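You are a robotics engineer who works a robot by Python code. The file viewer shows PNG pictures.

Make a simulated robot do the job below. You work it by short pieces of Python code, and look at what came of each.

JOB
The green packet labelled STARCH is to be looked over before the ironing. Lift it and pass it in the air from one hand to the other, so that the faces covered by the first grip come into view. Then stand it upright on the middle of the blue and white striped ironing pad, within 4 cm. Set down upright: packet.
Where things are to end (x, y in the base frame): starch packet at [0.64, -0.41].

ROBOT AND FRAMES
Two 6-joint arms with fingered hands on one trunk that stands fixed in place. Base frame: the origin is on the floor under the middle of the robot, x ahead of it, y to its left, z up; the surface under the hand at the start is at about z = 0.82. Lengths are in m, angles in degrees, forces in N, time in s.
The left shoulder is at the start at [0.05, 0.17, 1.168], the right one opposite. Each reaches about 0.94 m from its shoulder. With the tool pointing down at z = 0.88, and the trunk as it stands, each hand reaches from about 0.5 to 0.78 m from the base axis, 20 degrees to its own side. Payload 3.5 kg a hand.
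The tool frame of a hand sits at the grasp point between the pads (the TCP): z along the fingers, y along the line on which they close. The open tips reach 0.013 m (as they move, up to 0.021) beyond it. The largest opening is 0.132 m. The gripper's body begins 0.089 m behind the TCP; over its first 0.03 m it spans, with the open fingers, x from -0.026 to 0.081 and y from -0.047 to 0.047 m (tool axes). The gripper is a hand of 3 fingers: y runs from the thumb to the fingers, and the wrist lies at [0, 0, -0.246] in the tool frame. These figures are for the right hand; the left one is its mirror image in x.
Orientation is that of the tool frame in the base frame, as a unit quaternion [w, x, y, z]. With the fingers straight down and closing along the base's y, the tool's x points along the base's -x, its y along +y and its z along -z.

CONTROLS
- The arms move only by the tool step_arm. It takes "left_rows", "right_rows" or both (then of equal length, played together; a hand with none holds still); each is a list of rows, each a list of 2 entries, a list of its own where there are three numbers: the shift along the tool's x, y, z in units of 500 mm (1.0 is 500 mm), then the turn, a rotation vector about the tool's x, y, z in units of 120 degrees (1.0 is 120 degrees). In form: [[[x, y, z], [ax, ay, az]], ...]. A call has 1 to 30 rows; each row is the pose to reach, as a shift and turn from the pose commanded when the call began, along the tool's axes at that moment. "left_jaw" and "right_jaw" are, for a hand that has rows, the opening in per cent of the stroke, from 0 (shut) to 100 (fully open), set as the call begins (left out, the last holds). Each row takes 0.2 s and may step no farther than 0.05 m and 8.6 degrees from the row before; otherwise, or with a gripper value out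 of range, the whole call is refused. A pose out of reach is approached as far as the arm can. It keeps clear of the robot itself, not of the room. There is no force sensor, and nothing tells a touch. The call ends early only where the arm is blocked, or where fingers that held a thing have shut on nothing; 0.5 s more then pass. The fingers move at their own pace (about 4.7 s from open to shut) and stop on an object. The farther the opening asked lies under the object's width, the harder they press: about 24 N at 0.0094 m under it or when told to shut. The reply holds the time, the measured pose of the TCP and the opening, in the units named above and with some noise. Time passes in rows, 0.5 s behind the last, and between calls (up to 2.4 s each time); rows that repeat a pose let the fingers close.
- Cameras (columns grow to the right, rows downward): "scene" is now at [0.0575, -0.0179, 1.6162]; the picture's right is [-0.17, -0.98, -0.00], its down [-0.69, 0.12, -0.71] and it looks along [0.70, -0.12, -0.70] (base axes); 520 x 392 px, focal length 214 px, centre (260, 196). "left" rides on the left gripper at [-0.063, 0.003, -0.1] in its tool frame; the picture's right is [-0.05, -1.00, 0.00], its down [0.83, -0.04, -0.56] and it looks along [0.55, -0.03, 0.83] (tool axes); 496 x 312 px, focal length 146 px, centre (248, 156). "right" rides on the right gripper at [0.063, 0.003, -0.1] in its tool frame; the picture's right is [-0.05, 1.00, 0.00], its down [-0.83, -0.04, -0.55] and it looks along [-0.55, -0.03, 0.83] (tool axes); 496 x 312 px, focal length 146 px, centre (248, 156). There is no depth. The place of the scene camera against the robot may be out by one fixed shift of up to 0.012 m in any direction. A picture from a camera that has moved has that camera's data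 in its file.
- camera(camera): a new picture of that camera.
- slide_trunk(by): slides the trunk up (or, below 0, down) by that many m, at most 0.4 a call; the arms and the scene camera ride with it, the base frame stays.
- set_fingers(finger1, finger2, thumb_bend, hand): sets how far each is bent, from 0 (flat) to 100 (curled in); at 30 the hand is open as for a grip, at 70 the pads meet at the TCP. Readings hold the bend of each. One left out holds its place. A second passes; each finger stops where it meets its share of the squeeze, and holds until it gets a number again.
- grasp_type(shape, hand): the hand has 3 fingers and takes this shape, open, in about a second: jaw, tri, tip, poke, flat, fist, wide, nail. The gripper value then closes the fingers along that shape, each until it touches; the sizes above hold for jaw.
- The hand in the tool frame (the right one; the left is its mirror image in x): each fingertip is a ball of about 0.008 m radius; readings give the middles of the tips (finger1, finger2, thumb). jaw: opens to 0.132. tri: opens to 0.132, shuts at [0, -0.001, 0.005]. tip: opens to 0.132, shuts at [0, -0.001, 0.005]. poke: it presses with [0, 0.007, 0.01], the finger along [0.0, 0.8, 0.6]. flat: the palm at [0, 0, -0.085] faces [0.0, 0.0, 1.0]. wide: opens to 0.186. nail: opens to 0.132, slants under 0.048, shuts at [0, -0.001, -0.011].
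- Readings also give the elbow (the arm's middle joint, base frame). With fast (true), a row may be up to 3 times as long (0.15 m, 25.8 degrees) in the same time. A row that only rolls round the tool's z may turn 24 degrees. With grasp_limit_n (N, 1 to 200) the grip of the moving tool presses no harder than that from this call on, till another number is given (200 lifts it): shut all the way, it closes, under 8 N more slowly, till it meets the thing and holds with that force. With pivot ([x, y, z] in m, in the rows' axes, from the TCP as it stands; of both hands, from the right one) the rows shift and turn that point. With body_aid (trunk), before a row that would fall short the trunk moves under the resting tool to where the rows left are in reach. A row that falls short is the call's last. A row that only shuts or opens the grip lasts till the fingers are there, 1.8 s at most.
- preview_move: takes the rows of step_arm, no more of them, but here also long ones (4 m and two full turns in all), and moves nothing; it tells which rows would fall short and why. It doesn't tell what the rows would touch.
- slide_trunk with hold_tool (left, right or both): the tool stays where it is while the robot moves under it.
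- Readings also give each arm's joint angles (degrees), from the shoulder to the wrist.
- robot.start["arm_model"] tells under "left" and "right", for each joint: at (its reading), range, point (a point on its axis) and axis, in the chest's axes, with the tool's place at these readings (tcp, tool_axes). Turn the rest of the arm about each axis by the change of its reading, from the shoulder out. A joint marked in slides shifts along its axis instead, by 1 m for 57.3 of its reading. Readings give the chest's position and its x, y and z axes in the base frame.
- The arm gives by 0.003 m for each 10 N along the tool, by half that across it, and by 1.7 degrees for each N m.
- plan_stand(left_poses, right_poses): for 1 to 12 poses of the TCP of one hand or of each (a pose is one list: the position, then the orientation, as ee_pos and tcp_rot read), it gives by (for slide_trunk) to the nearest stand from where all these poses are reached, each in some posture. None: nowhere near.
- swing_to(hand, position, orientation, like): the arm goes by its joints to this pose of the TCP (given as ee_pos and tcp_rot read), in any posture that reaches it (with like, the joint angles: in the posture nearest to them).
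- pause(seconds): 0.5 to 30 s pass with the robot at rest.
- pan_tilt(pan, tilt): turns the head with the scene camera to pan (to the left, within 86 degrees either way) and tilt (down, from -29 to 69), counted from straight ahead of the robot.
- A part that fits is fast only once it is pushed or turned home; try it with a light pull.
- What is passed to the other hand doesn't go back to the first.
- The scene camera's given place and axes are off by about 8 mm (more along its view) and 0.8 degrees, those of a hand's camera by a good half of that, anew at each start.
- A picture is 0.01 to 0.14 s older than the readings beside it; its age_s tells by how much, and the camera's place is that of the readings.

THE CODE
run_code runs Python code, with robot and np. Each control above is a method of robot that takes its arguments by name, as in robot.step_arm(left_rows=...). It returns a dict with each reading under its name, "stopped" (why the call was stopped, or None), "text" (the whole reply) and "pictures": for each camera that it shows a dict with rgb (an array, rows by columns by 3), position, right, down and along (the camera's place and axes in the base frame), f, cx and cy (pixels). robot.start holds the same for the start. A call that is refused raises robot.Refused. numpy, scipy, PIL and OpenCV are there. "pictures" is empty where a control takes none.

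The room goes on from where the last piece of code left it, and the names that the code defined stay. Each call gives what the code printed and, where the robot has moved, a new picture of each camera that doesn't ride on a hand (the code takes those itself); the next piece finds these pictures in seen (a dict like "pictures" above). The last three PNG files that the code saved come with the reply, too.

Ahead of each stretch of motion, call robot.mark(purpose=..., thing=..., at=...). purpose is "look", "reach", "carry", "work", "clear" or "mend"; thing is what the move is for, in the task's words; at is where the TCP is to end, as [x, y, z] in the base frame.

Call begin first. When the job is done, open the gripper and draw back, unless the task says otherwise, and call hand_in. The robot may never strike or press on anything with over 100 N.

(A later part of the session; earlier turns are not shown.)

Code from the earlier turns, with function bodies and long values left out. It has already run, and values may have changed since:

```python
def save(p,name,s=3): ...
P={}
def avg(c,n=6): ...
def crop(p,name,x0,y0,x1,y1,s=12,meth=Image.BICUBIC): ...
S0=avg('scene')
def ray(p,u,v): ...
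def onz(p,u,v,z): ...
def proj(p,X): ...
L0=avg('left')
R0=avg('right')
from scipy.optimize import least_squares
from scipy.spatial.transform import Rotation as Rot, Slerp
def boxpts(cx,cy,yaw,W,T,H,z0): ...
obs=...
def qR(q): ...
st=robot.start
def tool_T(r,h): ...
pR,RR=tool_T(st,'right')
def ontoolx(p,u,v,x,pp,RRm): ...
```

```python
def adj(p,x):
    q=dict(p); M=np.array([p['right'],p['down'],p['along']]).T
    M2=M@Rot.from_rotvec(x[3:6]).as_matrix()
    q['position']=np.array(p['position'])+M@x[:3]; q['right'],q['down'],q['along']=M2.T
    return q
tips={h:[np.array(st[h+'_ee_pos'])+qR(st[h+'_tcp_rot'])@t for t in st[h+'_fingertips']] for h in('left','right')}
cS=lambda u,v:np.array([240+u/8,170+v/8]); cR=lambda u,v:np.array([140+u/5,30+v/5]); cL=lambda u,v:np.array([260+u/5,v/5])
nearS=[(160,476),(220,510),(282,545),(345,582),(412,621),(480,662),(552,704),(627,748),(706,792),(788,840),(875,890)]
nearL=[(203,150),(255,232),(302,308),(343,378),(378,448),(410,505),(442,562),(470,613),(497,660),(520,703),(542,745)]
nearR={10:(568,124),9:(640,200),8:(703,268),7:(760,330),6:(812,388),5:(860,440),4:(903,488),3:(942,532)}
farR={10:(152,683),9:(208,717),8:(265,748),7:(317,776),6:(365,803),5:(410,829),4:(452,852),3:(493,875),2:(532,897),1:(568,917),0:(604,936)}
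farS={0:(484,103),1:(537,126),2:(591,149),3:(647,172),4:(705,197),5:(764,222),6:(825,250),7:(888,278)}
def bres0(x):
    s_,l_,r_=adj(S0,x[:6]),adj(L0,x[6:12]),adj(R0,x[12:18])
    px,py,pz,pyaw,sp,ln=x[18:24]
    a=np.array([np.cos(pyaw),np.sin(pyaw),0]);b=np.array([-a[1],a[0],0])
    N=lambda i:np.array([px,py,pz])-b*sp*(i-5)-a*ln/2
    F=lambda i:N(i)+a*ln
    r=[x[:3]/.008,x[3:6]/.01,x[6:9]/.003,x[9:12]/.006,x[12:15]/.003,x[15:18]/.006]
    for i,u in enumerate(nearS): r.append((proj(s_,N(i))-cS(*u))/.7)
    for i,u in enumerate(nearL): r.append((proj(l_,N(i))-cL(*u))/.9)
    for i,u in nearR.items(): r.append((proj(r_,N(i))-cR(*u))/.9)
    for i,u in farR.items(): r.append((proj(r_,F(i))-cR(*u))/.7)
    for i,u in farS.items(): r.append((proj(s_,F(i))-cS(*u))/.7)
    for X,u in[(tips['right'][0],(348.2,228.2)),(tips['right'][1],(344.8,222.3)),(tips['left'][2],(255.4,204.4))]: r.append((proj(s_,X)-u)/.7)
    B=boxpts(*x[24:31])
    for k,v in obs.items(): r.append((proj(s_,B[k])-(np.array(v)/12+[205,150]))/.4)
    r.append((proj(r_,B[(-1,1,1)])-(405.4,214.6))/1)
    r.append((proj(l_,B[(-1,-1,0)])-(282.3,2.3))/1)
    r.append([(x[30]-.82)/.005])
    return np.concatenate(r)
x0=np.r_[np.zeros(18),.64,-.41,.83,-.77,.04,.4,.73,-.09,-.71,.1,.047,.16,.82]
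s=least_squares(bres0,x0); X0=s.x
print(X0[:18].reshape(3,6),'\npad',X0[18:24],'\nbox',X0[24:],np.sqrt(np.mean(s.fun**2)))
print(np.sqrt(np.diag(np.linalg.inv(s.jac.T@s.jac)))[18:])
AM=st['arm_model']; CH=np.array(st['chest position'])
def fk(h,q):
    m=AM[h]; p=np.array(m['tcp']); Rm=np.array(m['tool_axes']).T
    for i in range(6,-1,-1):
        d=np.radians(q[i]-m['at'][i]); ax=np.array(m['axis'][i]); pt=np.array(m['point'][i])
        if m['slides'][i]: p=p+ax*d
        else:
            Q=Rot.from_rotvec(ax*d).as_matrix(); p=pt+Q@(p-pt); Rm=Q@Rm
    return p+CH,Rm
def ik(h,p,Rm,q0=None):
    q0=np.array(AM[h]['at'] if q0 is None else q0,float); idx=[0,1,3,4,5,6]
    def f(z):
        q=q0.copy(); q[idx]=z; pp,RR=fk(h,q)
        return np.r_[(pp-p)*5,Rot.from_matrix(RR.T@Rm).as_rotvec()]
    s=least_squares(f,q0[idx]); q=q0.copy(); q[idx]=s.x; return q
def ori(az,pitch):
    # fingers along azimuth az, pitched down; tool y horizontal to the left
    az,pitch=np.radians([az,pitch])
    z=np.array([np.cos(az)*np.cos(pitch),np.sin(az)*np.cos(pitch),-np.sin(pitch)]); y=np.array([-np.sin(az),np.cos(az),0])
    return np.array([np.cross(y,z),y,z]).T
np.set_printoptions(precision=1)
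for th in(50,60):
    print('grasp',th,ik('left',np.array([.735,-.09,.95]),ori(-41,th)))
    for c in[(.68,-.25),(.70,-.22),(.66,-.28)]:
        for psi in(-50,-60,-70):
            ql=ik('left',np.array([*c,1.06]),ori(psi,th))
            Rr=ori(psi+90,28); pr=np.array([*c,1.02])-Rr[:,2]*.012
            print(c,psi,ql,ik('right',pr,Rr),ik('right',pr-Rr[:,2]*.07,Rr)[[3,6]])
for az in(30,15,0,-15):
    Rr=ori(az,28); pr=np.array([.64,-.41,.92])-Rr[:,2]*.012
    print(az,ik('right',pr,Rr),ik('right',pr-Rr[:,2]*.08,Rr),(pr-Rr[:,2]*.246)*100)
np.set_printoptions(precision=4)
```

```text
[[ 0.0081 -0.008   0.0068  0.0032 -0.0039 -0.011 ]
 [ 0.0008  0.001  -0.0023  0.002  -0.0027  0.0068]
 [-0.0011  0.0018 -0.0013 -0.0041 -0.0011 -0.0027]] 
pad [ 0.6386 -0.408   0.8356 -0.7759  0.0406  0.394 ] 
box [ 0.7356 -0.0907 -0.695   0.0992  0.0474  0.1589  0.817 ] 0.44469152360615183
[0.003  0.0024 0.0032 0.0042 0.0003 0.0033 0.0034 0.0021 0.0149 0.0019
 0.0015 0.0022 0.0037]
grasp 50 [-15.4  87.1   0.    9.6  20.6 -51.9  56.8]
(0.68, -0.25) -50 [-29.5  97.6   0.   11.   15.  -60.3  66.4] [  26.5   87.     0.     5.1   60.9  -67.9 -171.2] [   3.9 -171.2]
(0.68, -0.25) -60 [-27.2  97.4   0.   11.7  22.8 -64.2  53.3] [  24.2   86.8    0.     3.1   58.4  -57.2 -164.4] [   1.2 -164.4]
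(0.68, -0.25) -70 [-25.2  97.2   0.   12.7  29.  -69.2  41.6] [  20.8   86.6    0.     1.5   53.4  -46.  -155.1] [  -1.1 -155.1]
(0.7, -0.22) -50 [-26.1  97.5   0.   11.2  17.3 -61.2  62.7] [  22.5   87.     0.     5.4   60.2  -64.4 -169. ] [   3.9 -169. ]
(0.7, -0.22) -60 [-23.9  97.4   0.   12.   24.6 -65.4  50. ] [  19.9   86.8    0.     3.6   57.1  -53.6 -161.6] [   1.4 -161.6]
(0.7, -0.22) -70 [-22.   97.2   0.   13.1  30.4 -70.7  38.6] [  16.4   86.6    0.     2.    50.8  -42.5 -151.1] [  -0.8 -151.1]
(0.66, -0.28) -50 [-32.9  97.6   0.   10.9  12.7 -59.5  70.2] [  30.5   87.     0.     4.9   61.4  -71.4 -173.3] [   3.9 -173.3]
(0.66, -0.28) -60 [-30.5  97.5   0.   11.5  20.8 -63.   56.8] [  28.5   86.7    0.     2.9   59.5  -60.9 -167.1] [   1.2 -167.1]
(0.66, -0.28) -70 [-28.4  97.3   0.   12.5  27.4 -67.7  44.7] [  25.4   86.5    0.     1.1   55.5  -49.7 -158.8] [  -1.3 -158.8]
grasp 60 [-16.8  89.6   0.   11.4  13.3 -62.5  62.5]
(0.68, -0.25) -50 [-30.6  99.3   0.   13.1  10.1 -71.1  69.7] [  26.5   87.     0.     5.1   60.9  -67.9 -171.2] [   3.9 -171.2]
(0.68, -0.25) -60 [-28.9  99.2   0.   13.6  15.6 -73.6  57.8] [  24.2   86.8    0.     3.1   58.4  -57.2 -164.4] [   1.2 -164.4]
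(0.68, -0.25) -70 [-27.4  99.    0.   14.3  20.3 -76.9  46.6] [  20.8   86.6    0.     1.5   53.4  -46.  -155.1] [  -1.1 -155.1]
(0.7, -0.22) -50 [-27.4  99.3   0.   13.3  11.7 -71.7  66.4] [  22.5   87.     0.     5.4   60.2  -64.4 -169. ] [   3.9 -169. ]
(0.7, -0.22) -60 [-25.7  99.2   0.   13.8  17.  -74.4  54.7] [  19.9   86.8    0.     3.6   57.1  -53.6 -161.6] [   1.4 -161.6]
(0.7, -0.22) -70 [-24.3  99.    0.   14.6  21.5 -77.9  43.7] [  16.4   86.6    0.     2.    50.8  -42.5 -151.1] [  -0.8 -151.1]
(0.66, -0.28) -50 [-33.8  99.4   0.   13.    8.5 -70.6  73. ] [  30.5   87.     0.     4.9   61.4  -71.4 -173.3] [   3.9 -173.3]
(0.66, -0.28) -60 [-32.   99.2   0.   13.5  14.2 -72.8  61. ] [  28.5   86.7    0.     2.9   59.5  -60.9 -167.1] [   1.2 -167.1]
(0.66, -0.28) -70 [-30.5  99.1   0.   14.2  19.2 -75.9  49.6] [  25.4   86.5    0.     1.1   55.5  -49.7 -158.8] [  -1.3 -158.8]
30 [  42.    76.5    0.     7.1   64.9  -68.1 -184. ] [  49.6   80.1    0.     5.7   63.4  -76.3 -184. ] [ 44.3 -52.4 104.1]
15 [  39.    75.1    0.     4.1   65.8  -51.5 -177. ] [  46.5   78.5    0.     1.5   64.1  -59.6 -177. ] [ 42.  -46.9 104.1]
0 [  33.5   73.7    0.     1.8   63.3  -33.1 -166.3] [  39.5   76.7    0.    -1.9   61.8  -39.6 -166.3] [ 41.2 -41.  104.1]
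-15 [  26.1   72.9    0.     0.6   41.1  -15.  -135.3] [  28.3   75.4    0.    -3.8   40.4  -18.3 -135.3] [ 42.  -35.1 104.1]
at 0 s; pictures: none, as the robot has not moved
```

```python
CMD={h:tool_T(st,h) for h in('left','right')}
def ease(t): return 0.5-0.5*np.cos(np.pi*t)
def path(h,p1,R1,n,via=(),rot_span=(0,1)):
    p0,R0_=CMD[h]; C=[p0]+[np.array(v,float) for v in via]+[np.array(p1,float)]
    rv=Rot.from_matrix(R0_.T@R1).as_rotvec(); out=[]
    for i in range(1,n+1):
        s=ease(i/n); Q=list(C)
        while len(Q)>1: Q=[(1-s)*a+s*b for a,b in zip(Q,Q[1:])]
        sr=ease(np.clip((i/n-rot_span[0])/(rot_span[1]-rot_span[0]),0,1))
        out.append((Q[0],R0_@Rot.from_rotvec(rv*sr).as_matrix()))
    return out
def rows(h,poses):
    p0,R0_=CMD[h]
    return [[(R0_.T@(p-p0)/0.5).tolist(),(np.degrees(Rot.from_matrix(R0_.T@Rm).as_rotvec())/120).tolist()] for p,Rm in poses]
def report(r):
    print('t',r['time_s'],'stopped',r['stopped'],'chest',r['chest position'])
    for h in('left','right'):
        p,Rm=tool_T(r,h)
        print(h,p,'err',p-CMD[h][0],'rot err(base,deg)',np.degrees(Rot.from_matrix(Rm@CMD[h][1].T).as_rotvec()).round(2),'w',r[h+'_grip_width'],r[h+'_bend'],r[h+'_fingertips'],r[h+'_joint angles'])
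def go(left=None,right=None,**kw):
    global LAST
    a=dict(kw)
    if left: a['left_rows']=rows('left',left)
    if right: a['right_rows']=rows('right',right)
    r=robot.step_arm(**a); LAST=r
    if r['stopped']: print(r['text'])
    else:
        if left: CMD['left']=left[-1]
        if right: CMD['right']=right[-1]
    report(r); return r
RL=ori(-40,55); G=np.array([.7356,-.0907,.948])
pre=G-RL[:,2]*.085
pl=path('left',pre,RL,13,via=[pre-RL[:,2]*.08])
pv=robot.preview_move(left_rows=rows('left',pl)); print(pv['text'])
robot.mark(purpose='reach',thing='green packet labelled STARCH',at=pre.tolist())
r=go(left=pl,left_jaw=76); r1=r
print(r['pictures'].keys())
L1=avg('left');S1=avg('scene');save(L1,'c1.png');crop(S1,'c2.png',205,150,295,240,12)
```

```text
every row is in reach
left fingertips at the last pose, as now bent (base frame): [[0.754, -0.01, 1.023], [0.739, 0.003, 1.009], [0.65, -0.117, 1.017]]
t 3.9 stopped None chest [0.0009, -0.0008, 1.1667]
left [ 0.697  -0.0584  1.0201] err [-0.0013  0.001   0.0025] rot err(base,deg) [-0.22  0.29  0.17] w 0.0953 [40.0, 40.0, 42.0] [[-0.0114, 0.0574, 0.0054], [0.0127, 0.0581, 0.0058], [0.0002, -0.0589, 0.0046]] [-14.2, 95.7, 0.0, 8.0, 16.2, -64.5, 61.6]
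right [ 0.4224 -0.4305  1.1042] err [0.     0.0001 0.0002] rot err(base,deg) [0.11 0.11 0.  ] w 0.1318 [30.0, 30.0, 30.0] [[0.0122, 0.0742, 0.0051], [-0.0122, 0.0731, 0.0057], [0.0006, -0.0747, 0.0043]] [34.9, 111.9, 0.0, 4.0, 0.0, -112.0, -124.9]
dict_keys([])
at 4 s; pictures: scene, c1.png, c2.png
```

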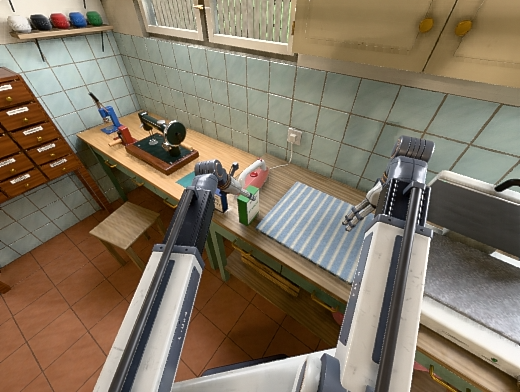

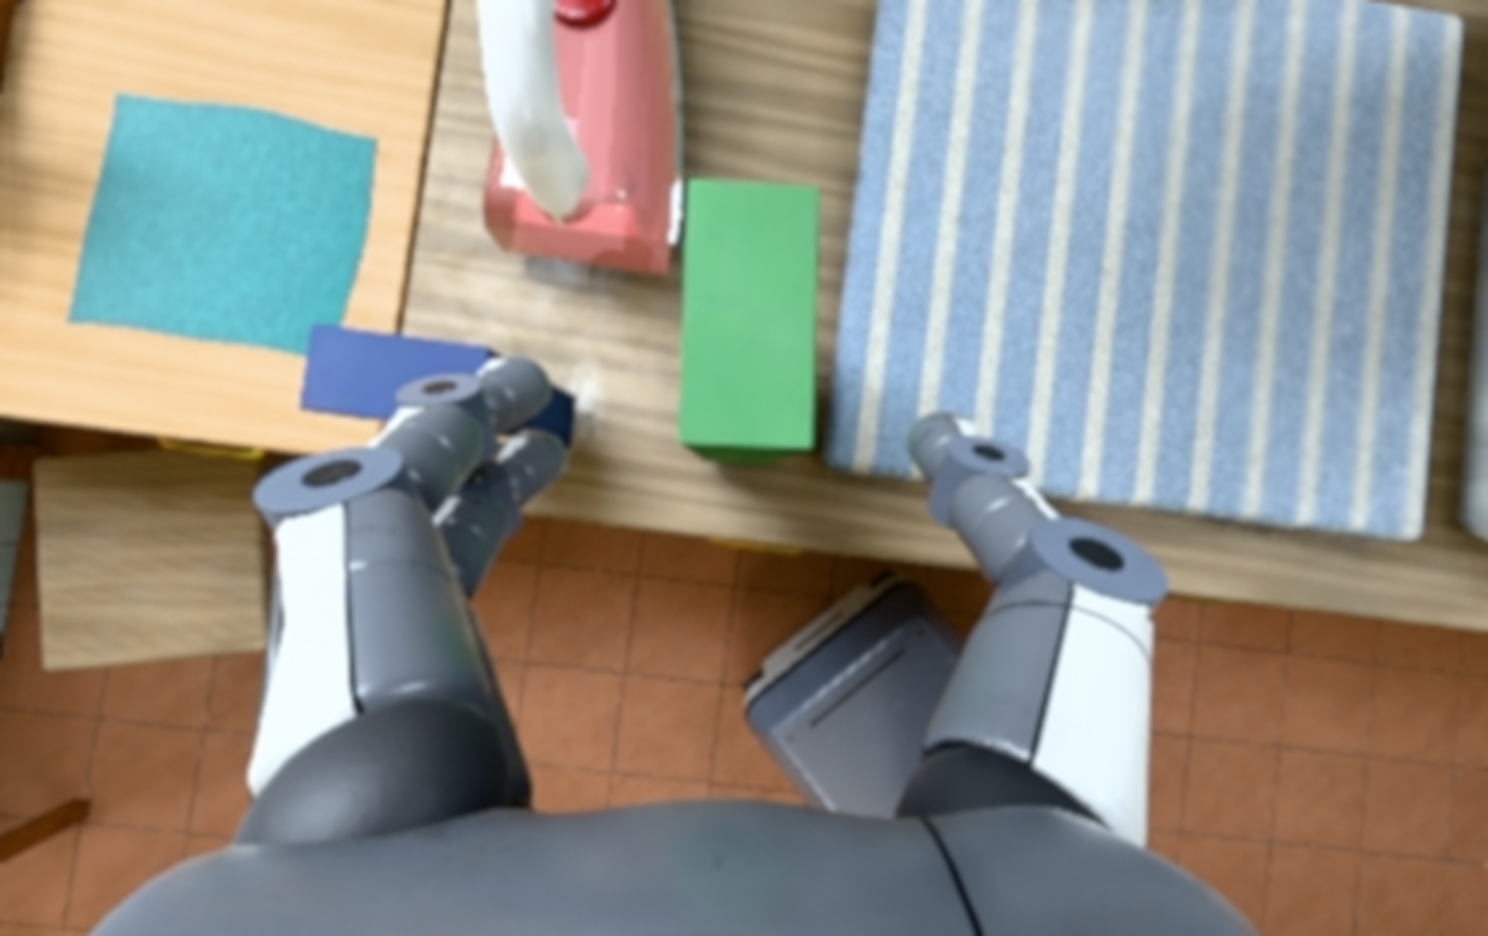

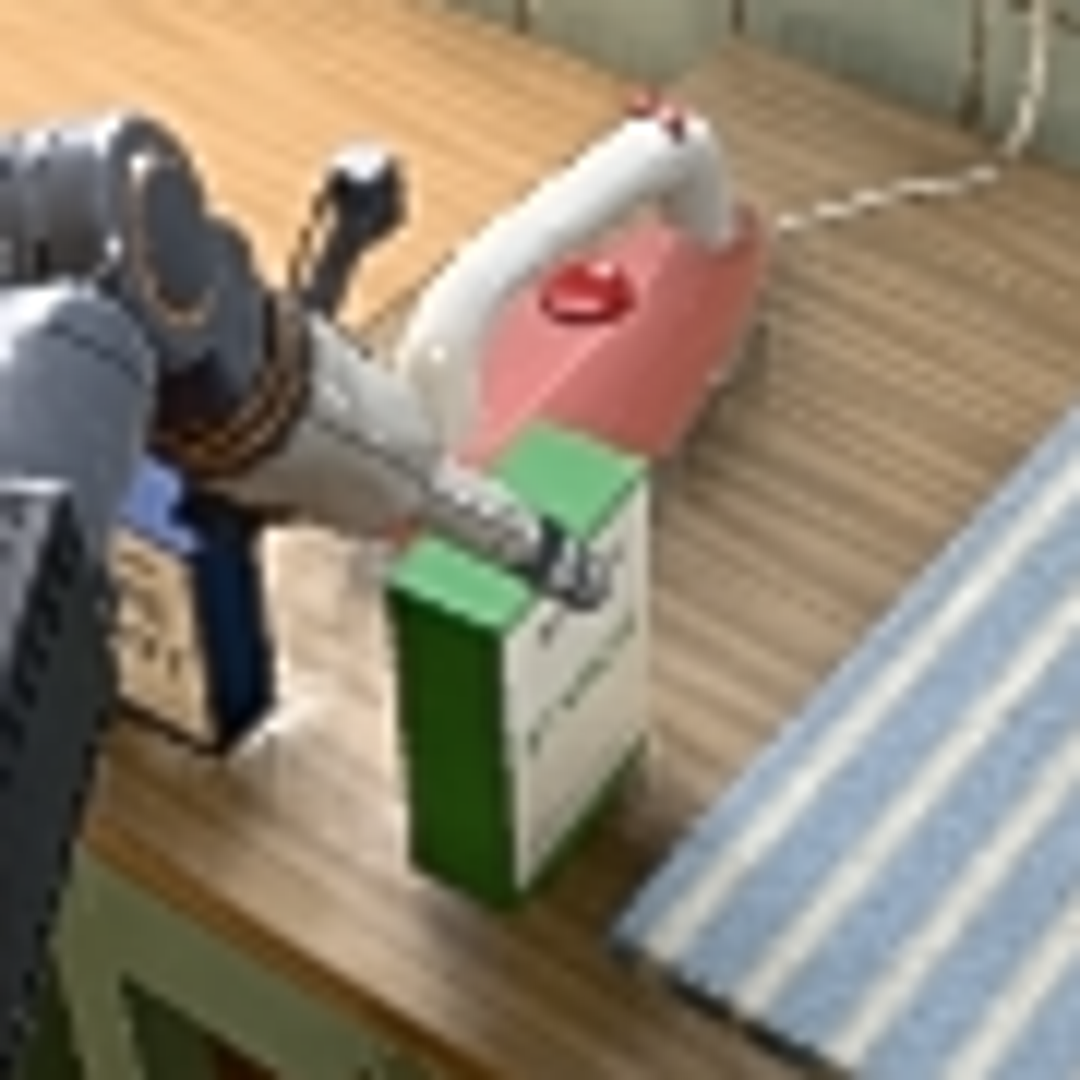

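```python
obsL1={(1,1,1):(688,178),(1,-1,1):(820,186),(-1,1,1):(680,442),(-1,-1,1):(813,449)}
def bres1(x):
    l_=adj(L1,x[6:12]); B=boxpts(*x[24:31])
    px,py,pz,pyaw,sp,ln=x[18:24]
    a=np.array([np.cos(pyaw),np.sin(pyaw),0]);b=np.array([-a[1],a[0],0])
    N=lambda i:np.array([px,py,pz])-b*sp*(i-5)-a*ln/2
    r=[bres0(x)]+[(proj(l_,B[k])-np.array(v)/3)/.5 for k,v in obsL1.items()]
    for i,u in{0:(863,470),4:(1087,499),5:(1142,505),6:(1196,511),7:(1250,518),8:(1303,524),9:(1358,530),10:(1412,537)}.items(): r.append((proj(l_,N(i))-np.array(u)/3)/.8)
    for i,u in{10:(1452,18),9:(1400,8)}.items(): r.append((proj(l_,N(i)+a*ln)-np.array(u)/3)/.8)
    return np.concatenate(r)
s=least_squares(bres1,X0); X1=s.x
print(X1[:18].reshape(3,6),'\npad',X1[18:24],'\nbox',X1[24:],np.degrees(X1[26]),np.sqrt(np.mean(s.fun**2)))
print(np.sqrt(np.diag(np.linalg.inv(s.jac.T@s.jac)))[18:])
pL,RLm=tool_T(r1,'left')
for nm,uv,x in [('f mid',(332,474),-.024),('f dist',(440,387),-.023),('f tip',(518,388),-.012),('t mid',(1096,554),-.012),('t dist',(988,453),-.011),('t tip',(940,445),0)]:
    print(nm,ontoolx(adj(L1,X1[6:12]),uv[0]/3,uv[1]/3,x,pL,RLm),ontoolx(L1,uv[0]/3,uv[1]/3,x,pL,RLm))
print('blue top',[onz(L1,u/3,v/3,.95) for u,v in[(315,324),(492,348),(302,408)]])
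```

```text
[[ 0.0077 -0.0093  0.0089  0.0022 -0.0012 -0.0071]
 [ 0.0005  0.0055 -0.0016  0.0044 -0.0005  0.0057]
 [-0.0004  0.0012 -0.0031 -0.0031 -0.0004  0.0006]] 
pad [ 0.6347 -0.4069  0.8391 -0.7793  0.0403  0.391 ] 
box [ 0.7334 -0.093  -0.6928  0.0991  0.0491  0.1597  0.8197] -39.693081144373366 0.5165467445889774
[0.001  0.0017 0.002  0.0036 0.0002 0.0022 0.0017 0.0017 0.0058 0.0012
 0.0007 0.0021 0.0028]
f mid [-0.024   0.0555 -0.0571] [-0.024   0.0608 -0.0488]
f dist [-0.023   0.0592 -0.0258] [-0.023   0.0646 -0.0153]
f tip [-0.012   0.0575 -0.0004] [-0.012   0.0615  0.0099]
t mid [-0.012  -0.057  -0.0551] [-0.012  -0.061  -0.0468]
t dist [-0.011  -0.0552 -0.0226] [-0.011  -0.0586 -0.0123]
t tip [ 0.     -0.056  -0.0004] [ 0.     -0.0586  0.0099]
blue top [array([0.851 , 0.0471, 0.95  ]), array([ 0.7991, -0.0053,  0.95  ]), array([0.8256, 0.0723, 0.95  ])]
at 4 s; pictures: none, as the robot has not moved
```

```python
C0=np.array([.7342,-.0930,.820])
G=C0+[0,0,.128]-RL[:,2]*.005
robot.mark(purpose='reach',thing='green packet labelled STARCH',at=G.tolist())
r=go(left=path('left',G,RL,6),left_jaw=58)
r=go(left=[CMD['left']],left_jaw=0); r2=r
L2=avg('left');S2=avg('scene');save(L2,'c1.png');crop(S2,'c2.png',205,150,295,240,12)
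```

```text
t 5.5 stopped None chest [0.0009, -0.0009, 1.1667]
left [ 0.7302 -0.0905  0.9552] err [-0.0018  0.0007  0.0031] rot err(base,deg) [-0.21 -0.1   0.09] w 0.076 [47.0, 47.0, 47.0] [[-0.0123, 0.0457, 0.005], [0.0115, 0.0453, 0.0055], [-0.0001, -0.0467, 0.0047]] [-16.5, 89.0, 0.0, 10.0, 16.0, -57.2, 61.8]
right [ 0.4225 -0.4304  1.1042] err [0.0001 0.0002 0.0002] rot err(base,deg) [0.11 0.11 0.  ] w 0.1318 [30.0, 30.0, 30.0] [[0.0122, 0.0742, 0.0051], [-0.0122, 0.0731, 0.0057], [0.0006, -0.0747, 0.0043]] [34.8, 111.9, 0.0, 4.0, 0.0, -112.0, -124.8]
t 7.3 stopped None chest [0.001, -0.0009, 1.1667]
left [ 0.73   -0.0924  0.9543] err [-0.002  -0.0012  0.0022] rot err(base,deg) [-0.21 -0.1   0.09] w 0.0447 [57.0, 57.0, 57.0] [[-0.0116, 0.0299, 0.0051], [0.0119, 0.0298, 0.0044], [-0.0003, -0.0299, 0.0033]] [-16.6, 89.0, 0.0, 10.0, 15.9, -57.1, 61.9]
right [ 0.4226 -0.4305  1.1042] err [0.0002 0.0001 0.0002] rot err(base,deg) [0.11 0.11 0.  ] w 0.1318 [30.0, 30.0, 30.0] [[0.0122, 0.0742, 0.0051], [-0.0122, 0.0731, 0.0057], [0.0006, -0.0747, 0.0043]] [34.8, 111.9, 0.0, 4.0, 0.0, -112.0, -124.8]
at 7 s; pictures: scene, c1.png, c2.png
```

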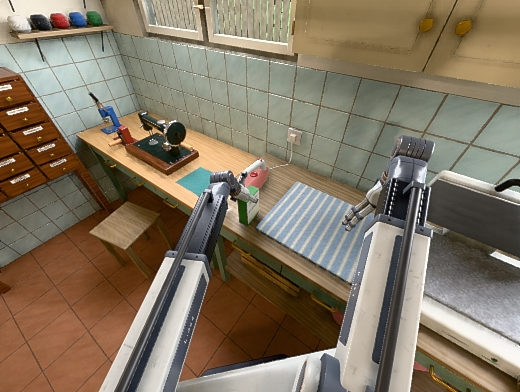

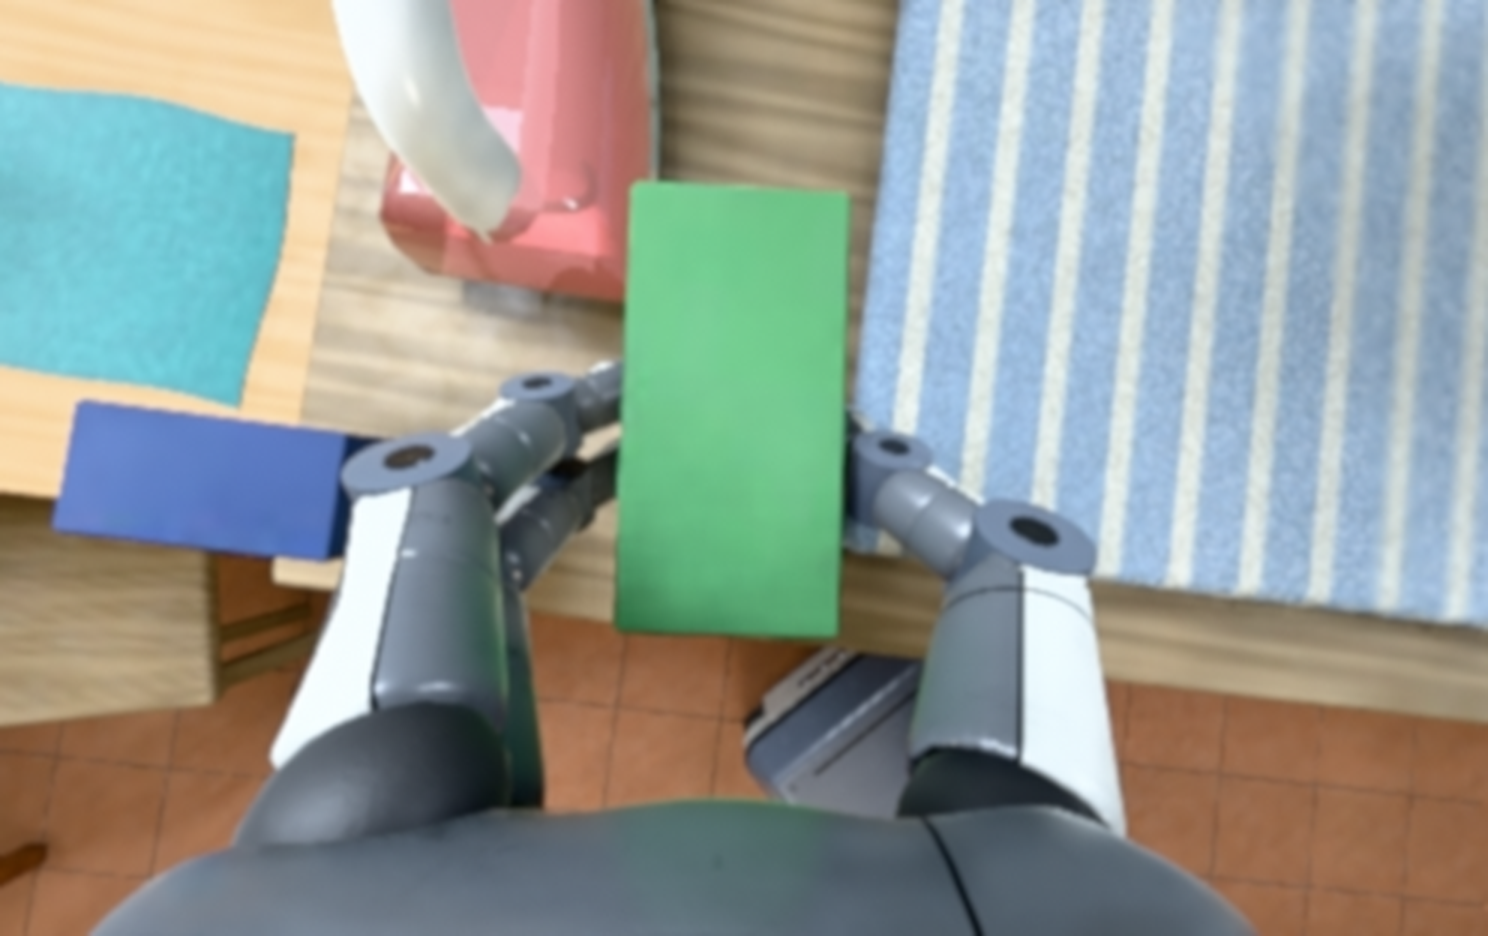

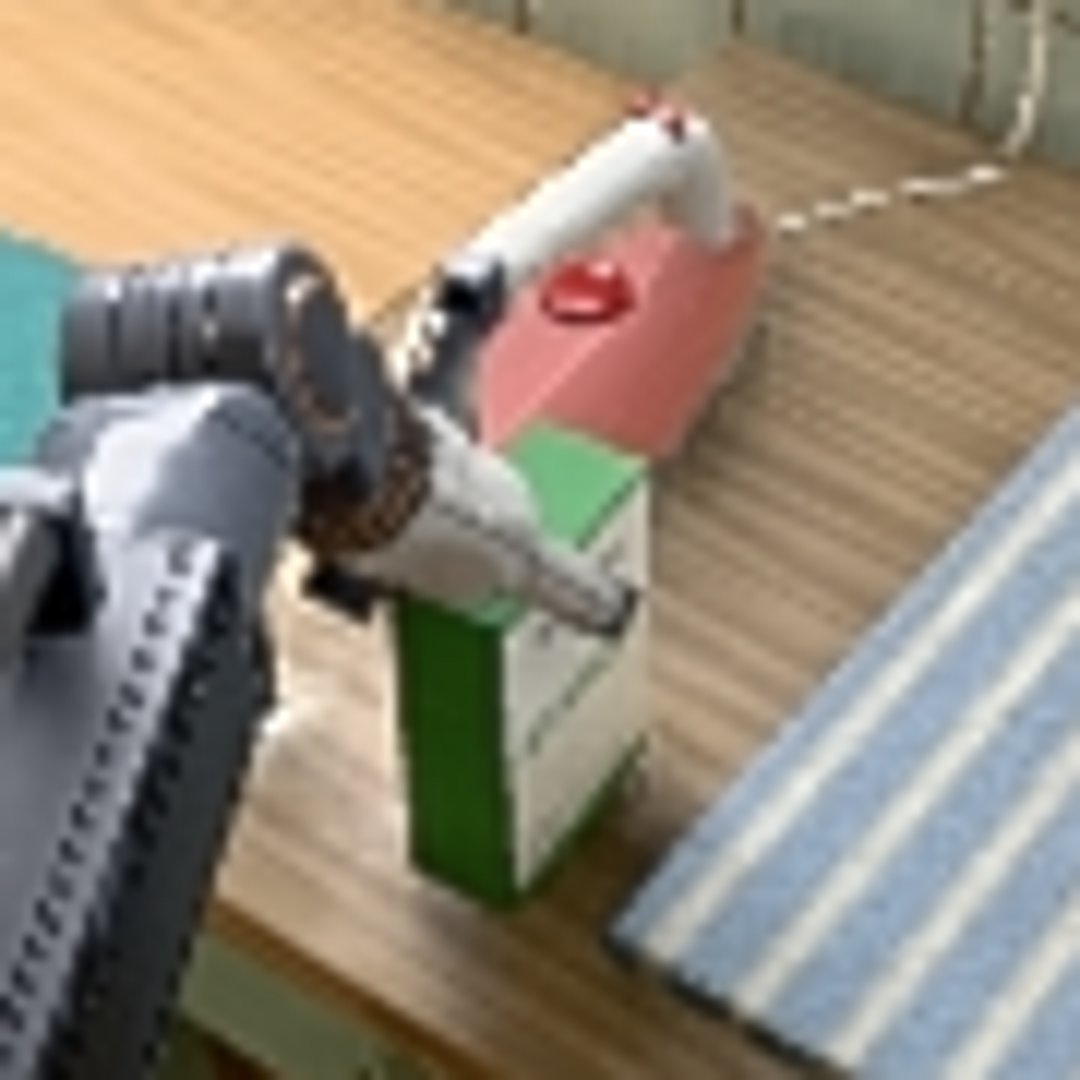

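```python
obsL2={(1,1,1):(631,180),(1,-1,1):(850,192),(-1,1,1):(615,633),(-1,-1,1):(838,640)}
def tipsW(r,h):
    p,Rm=tool_T(r,h); return [p+Rm@t for t in r[h+'_fingertips']]
def bres2(x):
    l_=adj(L2,x[6:12]); B=boxpts(*x[24:31])
    px,py,pz,pyaw,sp,ln=x[18:24]
    a=np.array([np.cos(pyaw),np.sin(pyaw),0]);b=np.array([-a[1],a[0],0])
    N=lambda i:np.array([px,py,pz])-b*sp*(i-5)-a*ln/2
    r=[bres1(x)]+[(proj(l_,B[k])-np.array(v)/3)/.7 for k,v in obsL2.items()]
    for i,u in{3:(1108,577),4:(1180,586),5:(1250,595),6:(1320,603),7:(1389,611),8:(1457,620)}.items(): r.append((proj(l_,N(i))-np.array(u)/3)/.8)
    return np.concatenate(r)
s=least_squares(bres2,X1); X2=s.x
print(X2[:18].reshape(3,6),'\npad',X2[18:24],'\nbox',X2[24:],np.degrees(X2[26]),np.sqrt(np.mean(s.fun**2)))
HC=np.array([.70,-.225,.95])  # middle of the packet's bottom at the handover
RLh=ori(-60,55); GLh=HC+[0,0,.128]-RLh[:,2]*.005
RRh=ori(30,25); GRh=HC+[0,0,.088]-RRh[:,2]*.005
preR=GRh-RRh[:,2]*.08
n=18
pl=path('left',GLh,RLh,n,via=[G+[0,0,.09],G+[0,0,.13]],rot_span=(.2,1))
qa=ik('right',*CMD['right']); qb=ik('right',preR,RRh)
pr=[fk('right',qa+(qb-qa)*ease(i/n)) for i in range(1,n+1)]
pr=[(p,Rot.from_matrix(Rm).as_matrix()) for p,Rm in pr]; pr[-1]=(preR,RRh)
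print(qa,qb,ik('right',GRh,RRh))
for a_,b_ in zip(pl,pr): print(a_[0],b_[0],np.linalg.norm((a_[0]-b_[0])[:2]).round(3))
print(robot.preview_move(left_rows=rows('left',pl),right_rows=rows('right',pr))['text'])
for az in(5,0,-5,-10):
    Rr=ori(az,25); p_=np.array([.64,-.41,.925])-Rr[:,2]*.005
    print(az,ik('right',p_,Rr,qb).round(1))
```

```text
[[ 0.0087 -0.0095  0.0101  0.0016 -0.0025 -0.0082]
 [ 0.0016  0.0058 -0.0016  0.0033 -0.0011  0.0041]
 [-0.0002  0.0013 -0.0024 -0.0031  0.001  -0.0004]] 
pad [ 0.6342 -0.4061  0.84   -0.7777  0.0402  0.3893] 
box [ 0.7322 -0.0927 -0.6909  0.0983  0.0483  0.1596  0.8204] -39.58443409416209 0.548442165226181
[  34.9663  111.8534    0.        4.0082    0.0056 -111.906  -124.9642] [  27.74     91.312     0.        1.1891   60.4877  -61.7369 -163.7063] [  20.4506   87.1878    0.        3.6553   60.5831  -53.3635 -163.7063]
[ 0.732  -0.0912  0.9541] [ 0.4246 -0.4294  1.1026] 0.457
[ 0.732  -0.0912  0.9601] [ 0.4312 -0.4256  1.0987] 0.45
[ 0.732  -0.0912  0.9695] [ 0.4418 -0.4192  1.0926] 0.438
[ 0.7319 -0.0914  0.9816] [ 0.4559 -0.41    1.085 ] 0.422
[ 0.7318 -0.0919  0.9956] [ 0.4729 -0.3979  1.0769] 0.401
[ 0.7315 -0.0932  1.0104] [ 0.492  -0.3832  1.0691] 0.376
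[ 0.7308 -0.0958  1.025 ] [ 0.5121 -0.3665  1.0627] 0.348
[ 0.7296 -0.1004  1.0388] [ 0.5322 -0.3486  1.0582] 0.317
[ 0.7278 -0.1076  1.0508] [ 0.5516 -0.3307  1.056 ] 0.284
[ 0.7252 -0.1177  1.0609] [ 0.5695 -0.3139  1.056 ] 0.251
[ 0.7219 -0.1308  1.0688] [ 0.5853 -0.2993  1.0579] 0.217
[ 0.7179 -0.1466  1.0744] [ 0.5988 -0.2873  1.0608] 0.184
[ 0.7135 -0.164   1.0782] [ 0.61   -0.2782  1.0642] 0.154
[ 0.709  -0.1816  1.0804] [ 0.6187 -0.2717  1.0675] 0.128
[ 0.7048 -0.1978  1.0816] [ 0.6253 -0.2676  1.0703] 0.106
[ 0.7015 -0.211   1.082 ] [ 0.6298 -0.2651  1.0723] 0.09
[ 0.6993 -0.2195  1.0821] [ 0.6324 -0.2639  1.0735] 0.08
[ 0.6986 -0.2225  1.0821] [ 0.6333 -0.2635  1.0739] 0.077
every row is in reach
left fingertips at the last pose, as now bent (base frame): [[0.729, -0.218, 1.088], [0.72, -0.201, 1.074], [0.672, -0.239, 1.081]]
right fingertips at the last pose, as now bent (base frame): [[0.596, -0.199, 1.061], [0.605, -0.193, 1.083], [0.674, -0.325, 1.072]]
5 [  35.6   73.     0.     2.7   71.   -38.6 -176.1]
0 [  33.5   72.5    0.     2.    70.5  -32.1 -173. ]
-5 [  31.2   72.1    0.     1.5   69.   -25.4 -168.7]
-10 [  28.7   71.8    0.     1.1   65.1  -18.7 -162. ]
at 7 s; pictures: scene
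```

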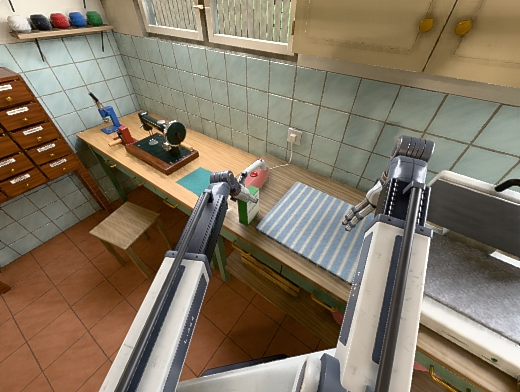

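```python
RRh=ori(30,30); GRh=HC+[0,0,.075]-RRh[:,2]*.005
preR=GRh-RRh[:,2]*.07-np.array([np.cos(np.pi/6),.5,0])*.015
qb=ik('right',preR,RRh)
pr=[fk('right',qa+(qb-qa)*ease(i/n)) for i in range(1,n+1)]
pr=[(p,Rot.from_matrix(Rm).as_matrix()) for p,Rm in pr]; pr[-1]=(preR,RRh)
print(qb,min(p[2] for p,_ in pr))
for az in(5,0,-5):
    Rr=ori(az,30); p_=np.array([.64,-.41,.912])-Rr[:,2]*.005
    print(az,ik('right',p_,Rr,qb).round(1))
t=robot.preview_move(left_rows=rows('left',pl),right_rows=rows('right',pr))['text']; print(t)
assert t.startswith('every row')
robot.mark(purpose='carry',thing='green packet labelled STARCH',at=GLh.tolist())
r=go(left=pl,right=pr); r3=r
L3=avg('left');R3=avg('right');S3=avg('scene');save(L3,'c1.png');save(R3,'c2.png');crop(S3,'c3.png',240,120,350,230,10)
```

```text
[  26.9755   92.2853    0.        1.4199   54.4639  -63.1812 -159.837 ] 1.0523908602972636
5 [  34.8   74.     0.     3.    61.7  -39.  -167.9]
0 [  32.8   73.6    0.     2.4   59.6  -32.9 -162.9]
-5 [  30.6   73.3    0.     1.9   55.8  -27.  -156.1]
every row is in reach
left fingertips at the last pose, as now bent (base frame): [[0.729, -0.218, 1.088], [0.72, -0.201, 1.074], [0.672, -0.239, 1.081]]
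right fingertips at the last pose, as now bent (base frame): [[0.592, -0.201, 1.05], [0.603, -0.195, 1.071], [0.671, -0.327, 1.061]]
t 11.9 stopped None chest [0.0013, -0.001, 1.1667]
left [ 0.6981 -0.2211  1.0822] err [-0.0005  0.0014  0.0001] rot err(base,deg) [-0.34  0.12  0.11] w 0.0438 [57.0, 57.0, 57.0] [[-0.0116, 0.0299, 0.0051], [0.0119, 0.0298, 0.0044], [-0.0003, -0.0299, 0.0033]] [-24.9, 100.5, 0.0, 12.9, 20.5, -71.7, 53.7]
right [ 0.6314 -0.2637  1.0619] err [ 0.0006  0.0013 -0.0006] rot err(base,deg) [-0.13 -0.01 -0.1 ] w 0.1318 [30.0, 30.0, 30.0] [[0.0122, 0.0742, 0.0051], [-0.0122, 0.0731, 0.0057], [0.0006, -0.0747, 0.0043]] [26.8, 92.6, 0.0, 1.3, 54.1, -63.0, -159.5]
at 12 s; pictures: scene, c1.png, c2.png, c3.png
```

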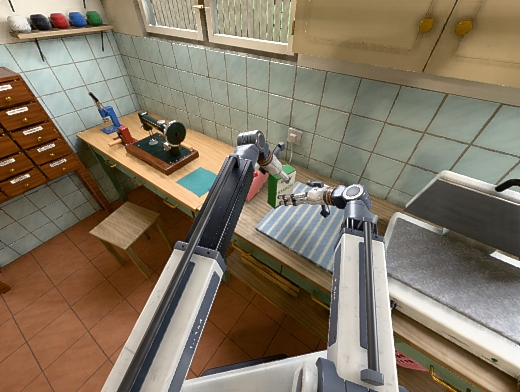

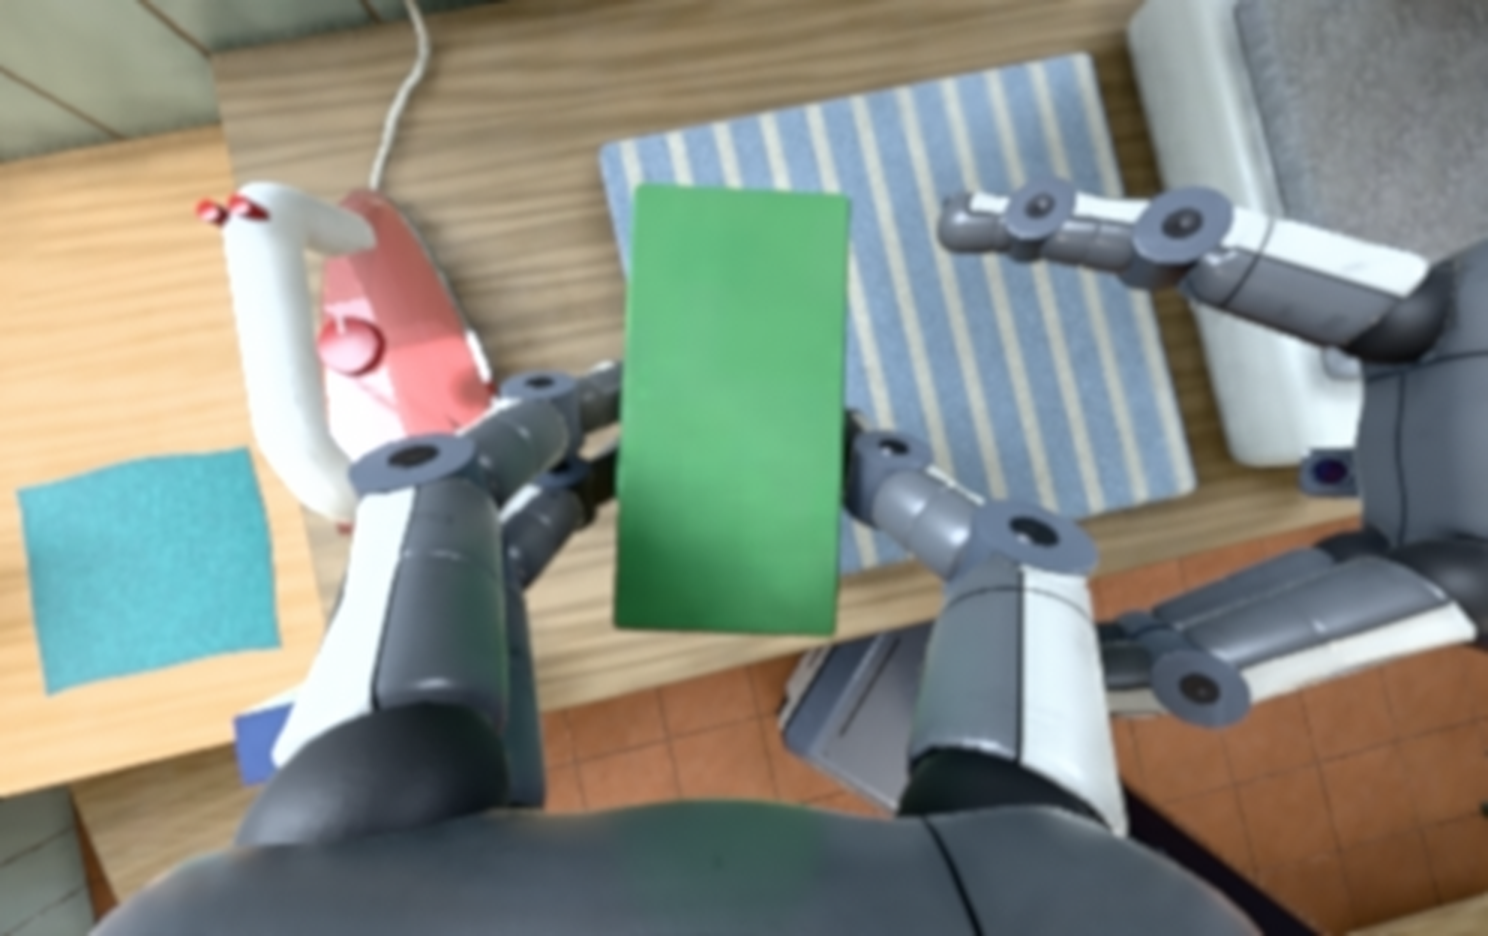

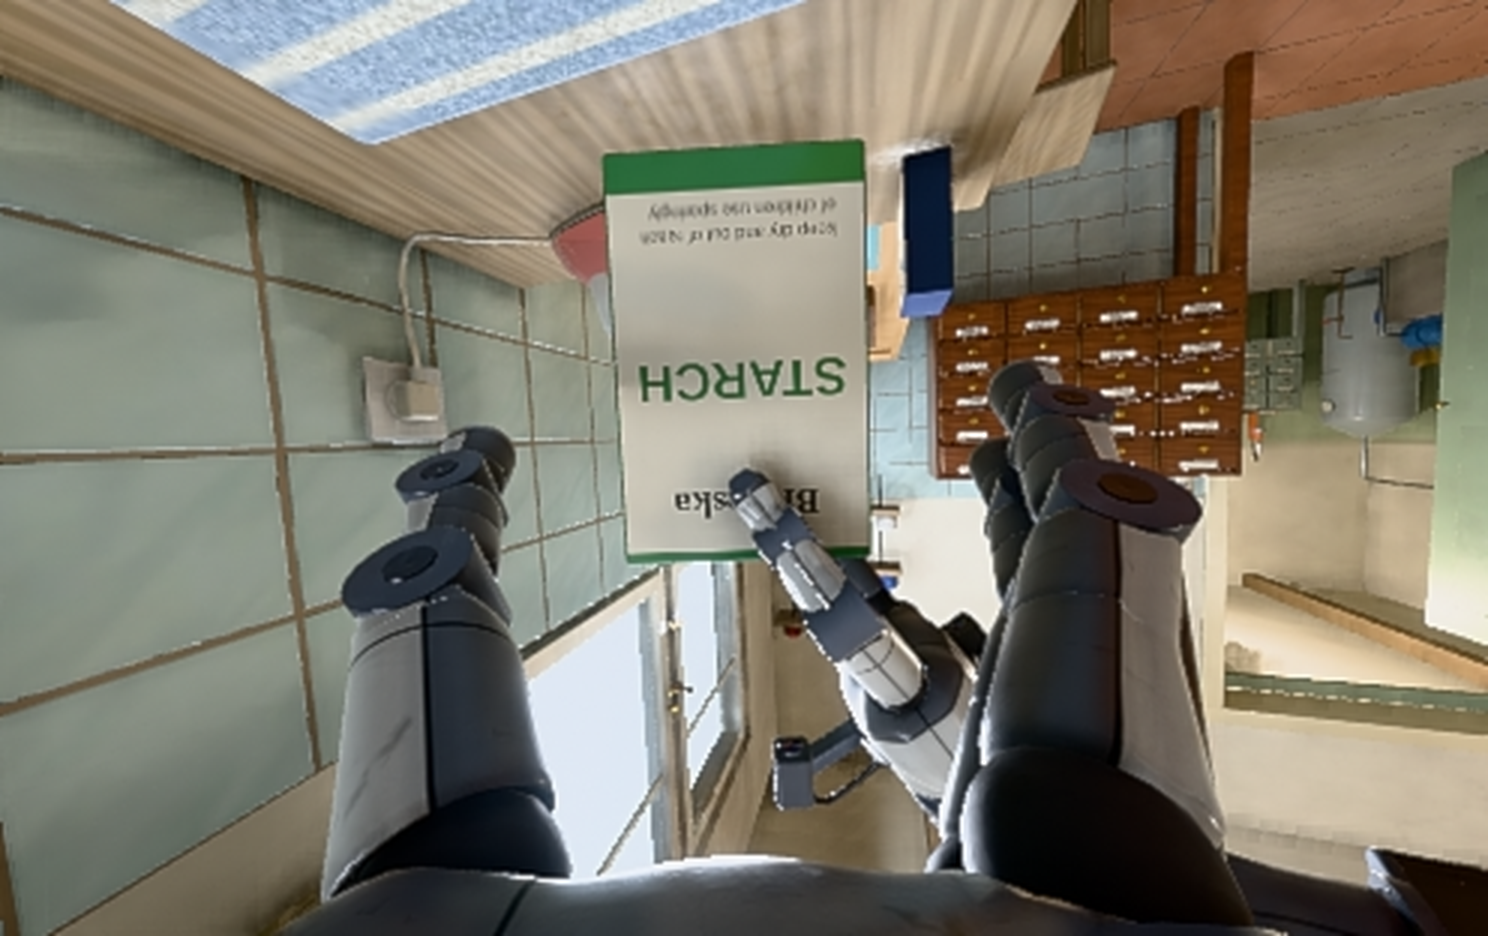

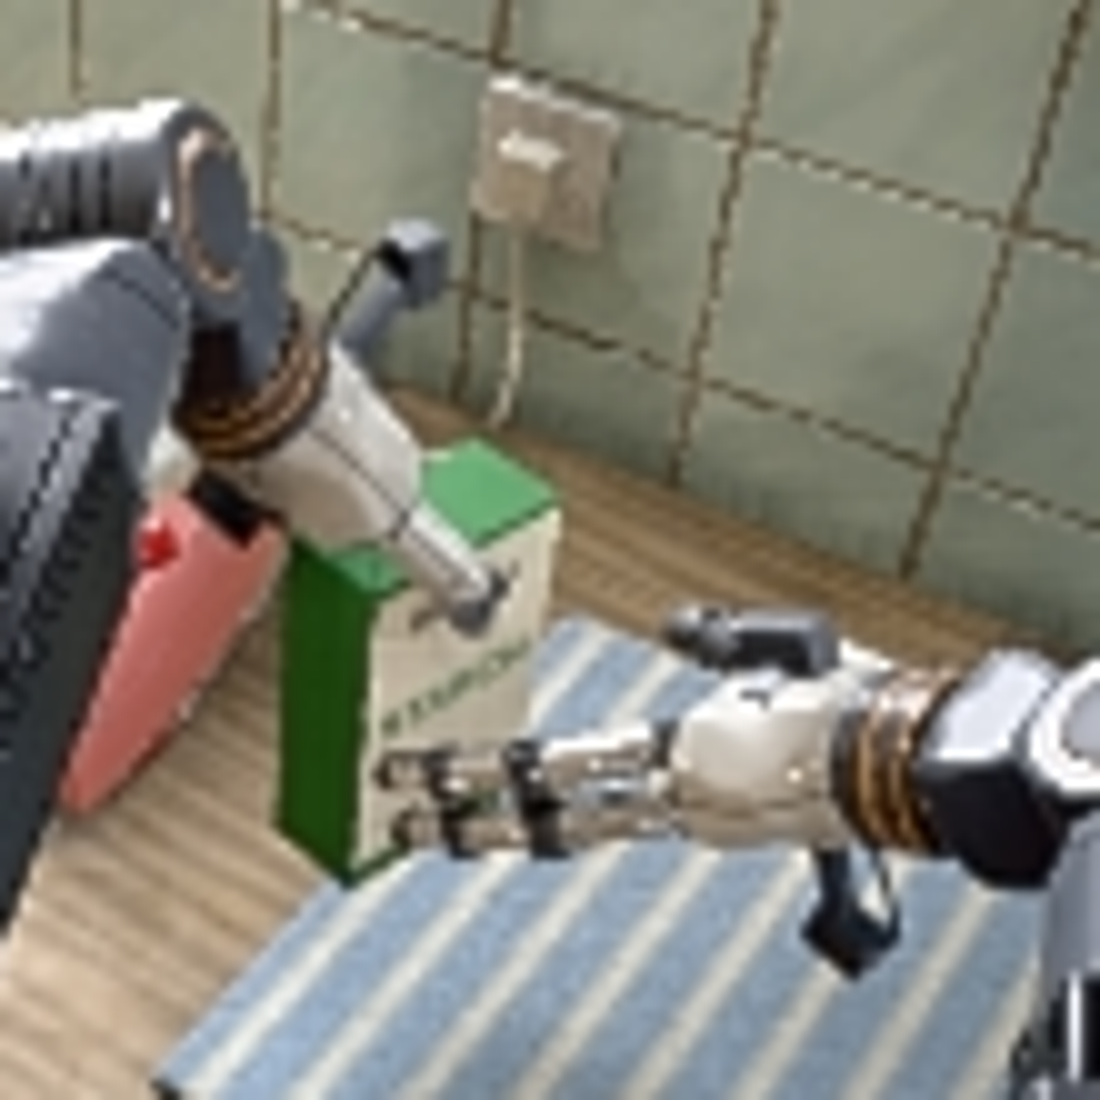

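```python
def box6(x,dims):
    Rm=Rot.from_euler('ZYX',x[3:6],degrees=True).as_matrix(); W,T,H=dims
    return {(i,j,k):x[:3]+Rm@[i*W/2,j*T/2,H*k] for i in(-1,1) for j in(-1,1) for k in(0,1)}
oL3={(1,1,1):(636,182),(1,-1,1):(851,194),(-1,1,1):(613,630),(-1,-1,1):(835,637)}
oR3={(1,-1,0):(603,155),(-1,-1,0):(864,139),(1,-1,1):(627,563),(-1,-1,1):(869,555)}
oS3={(1,1,1):(474,438),(1,-1,1):(560,498),(-1,-1,1):(372,596),(-1,1,1):(289,535),(-1,1,0):(279,828),(-1,-1,0):(349,888)}
def padpts(x):
    px,py,pz,pyaw,sp,ln=x[18:24]
    a=np.array([np.cos(pyaw),np.sin(pyaw),0]);b=np.array([-a[1],a[0],0])
    N=lambda i:np.array([px,py,pz])-b*sp*(i-5)-a*ln/2
    return N,(lambda i:N(i)+a*ln)
def bres3(x):
    s_,l_,r_=adj(S3,x[:6]),adj(L3,x[6:12]),adj(R3,x[12:18]); B=box6(x[31:37],x[27:30])
    r=[bres2(x[:31])]
    r+=[(proj(l_,B[k])-np.array(v)/3)/.7 for k,v in oL3.items()]
    r+=[(proj(r_,B[k])-np.array(v)/3)/.5 for k,v in oR3.items()]
    r+=[(proj(s_,B[k])-(np.array(v)/10+[240,120]))/.5 for k,v in oS3.items()]
    tr=tipsW(r3,'right'); tl=tipsW(r3,'left')
    r.append((proj(l_,tr[2])-np.array([966,224])/3)/1)
    r.append((proj(r_,tl[2])-np.array([750,490])/3)/1)
    for X,u in zip(tr,[(408,830),(392,770),(682,625)]): r.append((proj(s_,X)-(np.array(u)/10+[240,120]))/.7)
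    N,F=padpts(x)
    for i,u in{0:(627,142),1:(674,134),2:(720,124),3:(766,115),4:(813,106),5:(858,97),6:(903,88),7:(947,79),8:(990,70),9:(1033,62),10:(1078,55)}.items(): r.append((proj(l_,F(i))-np.array(u)/3)/.9)
    return np.concatenate(r)
s=least_squares(bres3,np.r_[X2,HC,-60,0,0]); X3=s.x
print(X3[:18].reshape(3,6),'\npad',X3[18:24],'\nbox',X3[24:31],'\nair',X3[31:],np.sqrt(np.mean(s.fun**2)))
print(s.fun[-60:].round(1))
print(np.sqrt(np.diag(np.linalg.inv(s.jac.T@s.jac)))[18:])
```

```text
[[ 0.0077 -0.0081  0.0124  0.0035  0.0003 -0.0095]
 [ 0.0033  0.0049 -0.0014  0.0031 -0.0004  0.0037]
 [-0.0006  0.0001 -0.0018 -0.0074 -0.001   0.0002]] 
pad [ 0.6348 -0.4078  0.8409 -0.7782  0.0401  0.3897] 
box [ 0.7317 -0.0946 -0.6906  0.0979  0.0479  0.1577  0.8227] 
air [  0.6969  -0.2258   0.9493 -60.0883   0.3461  -0.8841] 0.5550183203865882
[-0.1 -0.2  0.3 -0.3 -0.3 -0.1  0.6  0.4 -0.1 -0.6 -0.4  0.5  0.4 -0.7
  0.  -0.1 -0.7  0.4 -0.4 -0.5  0.2  0.2 -0.5  0.  -0.6  0.   0.5  0.6
 -0.7 -0.5 -0.1  0.8  0.9 -0.6  0.7 -0.7 -0.2  0.5 -0.3  0.7 -0.3  0.2
  0.   0.4  0.1  0.4 -0.3  0.3 -0.1  0.3 -0.   0.3  0.2  0.4  0.7  0.5
  1.1  0.2  0.6 -0.4]
[0.0007 0.001  0.0012 0.0024 0.0001 0.0013 0.0007 0.0008 0.0037 0.0005
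 0.0004 0.001  0.0012 0.0012 0.0009 0.0011 0.249  0.2282 0.4538]
at 12 s; pictures: none, as the robot has not moved
```

```python
Rb=Rot.from_euler('ZYX',X3[34:37],degrees=True).as_matrix()
GRh=X3[31:34]+Rb@[0,0,.077]-RRh[:,2]*.005
print(GRh)
robot.mark(purpose='reach',thing='green packet labelled STARCH',at=GRh.tolist())
r=go(right=path('right',GRh,RRh,7),right_jaw=93)
r=go(right=[CMD['right']],right_jaw=0); r4=r
L4=avg('left');R4=avg('right');S4=avg('scene');save(L4,'c1.png');save(R4,'c2.png');crop(S4,'c3.png',240,120,350,230,10)
```

```text
[ 0.6944 -0.2277  1.0287]
t 13.8 stopped None chest [0.0006, -0.0014, 1.1673]
left [ 0.6982 -0.2211  1.0822] err [-0.0004  0.0014  0.0001] rot err(base,deg) [-0.34  0.12  0.11] w 0.044 [57.0, 57.0, 57.0] [[-0.0116, 0.0299, 0.0051], [0.0119, 0.0298, 0.0044], [-0.0003, -0.0299, 0.0033]] [-24.9, 100.5, 0.0, 12.9, 20.5, -71.7, 53.7]
right [ 0.693  -0.2264  1.029 ] err [-0.0014  0.0013  0.0003] rot err(base,deg) [-0.16  0.09 -0.09] w 0.1202 [33.0, 33.0, 34.0] [[0.0121, 0.0689, 0.0052], [-0.0115, 0.0693, 0.0053], [-0.0002, -0.0703, 0.0039]] [19.4, 88.4, 0.0, 3.8, 53.4, -54.6, -158.3]
t 15.6 stopped None chest [0.0006, -0.0013, 1.1673]
left [ 0.6981 -0.2209  1.0822] err [-0.0005  0.0016  0.0001] rot err(base,deg) [-0.34  0.12  0.11] w 0.044 [57.0, 57.0, 57.0] [[-0.0116, 0.0299, 0.0051], [0.0119, 0.0298, 0.0044], [-0.0003, -0.0299, 0.0033]] [-24.9, 100.5, 0.0, 12.9, 20.6, -71.8, 53.6]
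right [ 0.6941 -0.2262  1.0286] err [-0.0003  0.0015 -0.0001] rot err(base,deg) [-0.05  0.22  0.13] w 0.0926 [43.0, 43.0, 41.0] [[0.0118, 0.0534, 0.0047], [-0.0112, 0.0534, 0.0047], [-0.0003, -0.0568, 0.005]] [19.4, 88.4, 0.0, 3.8, 53.5, -54.8, -158.4]
at 16 s; pictures: scene, c1.png, c2.png, c3.png
```

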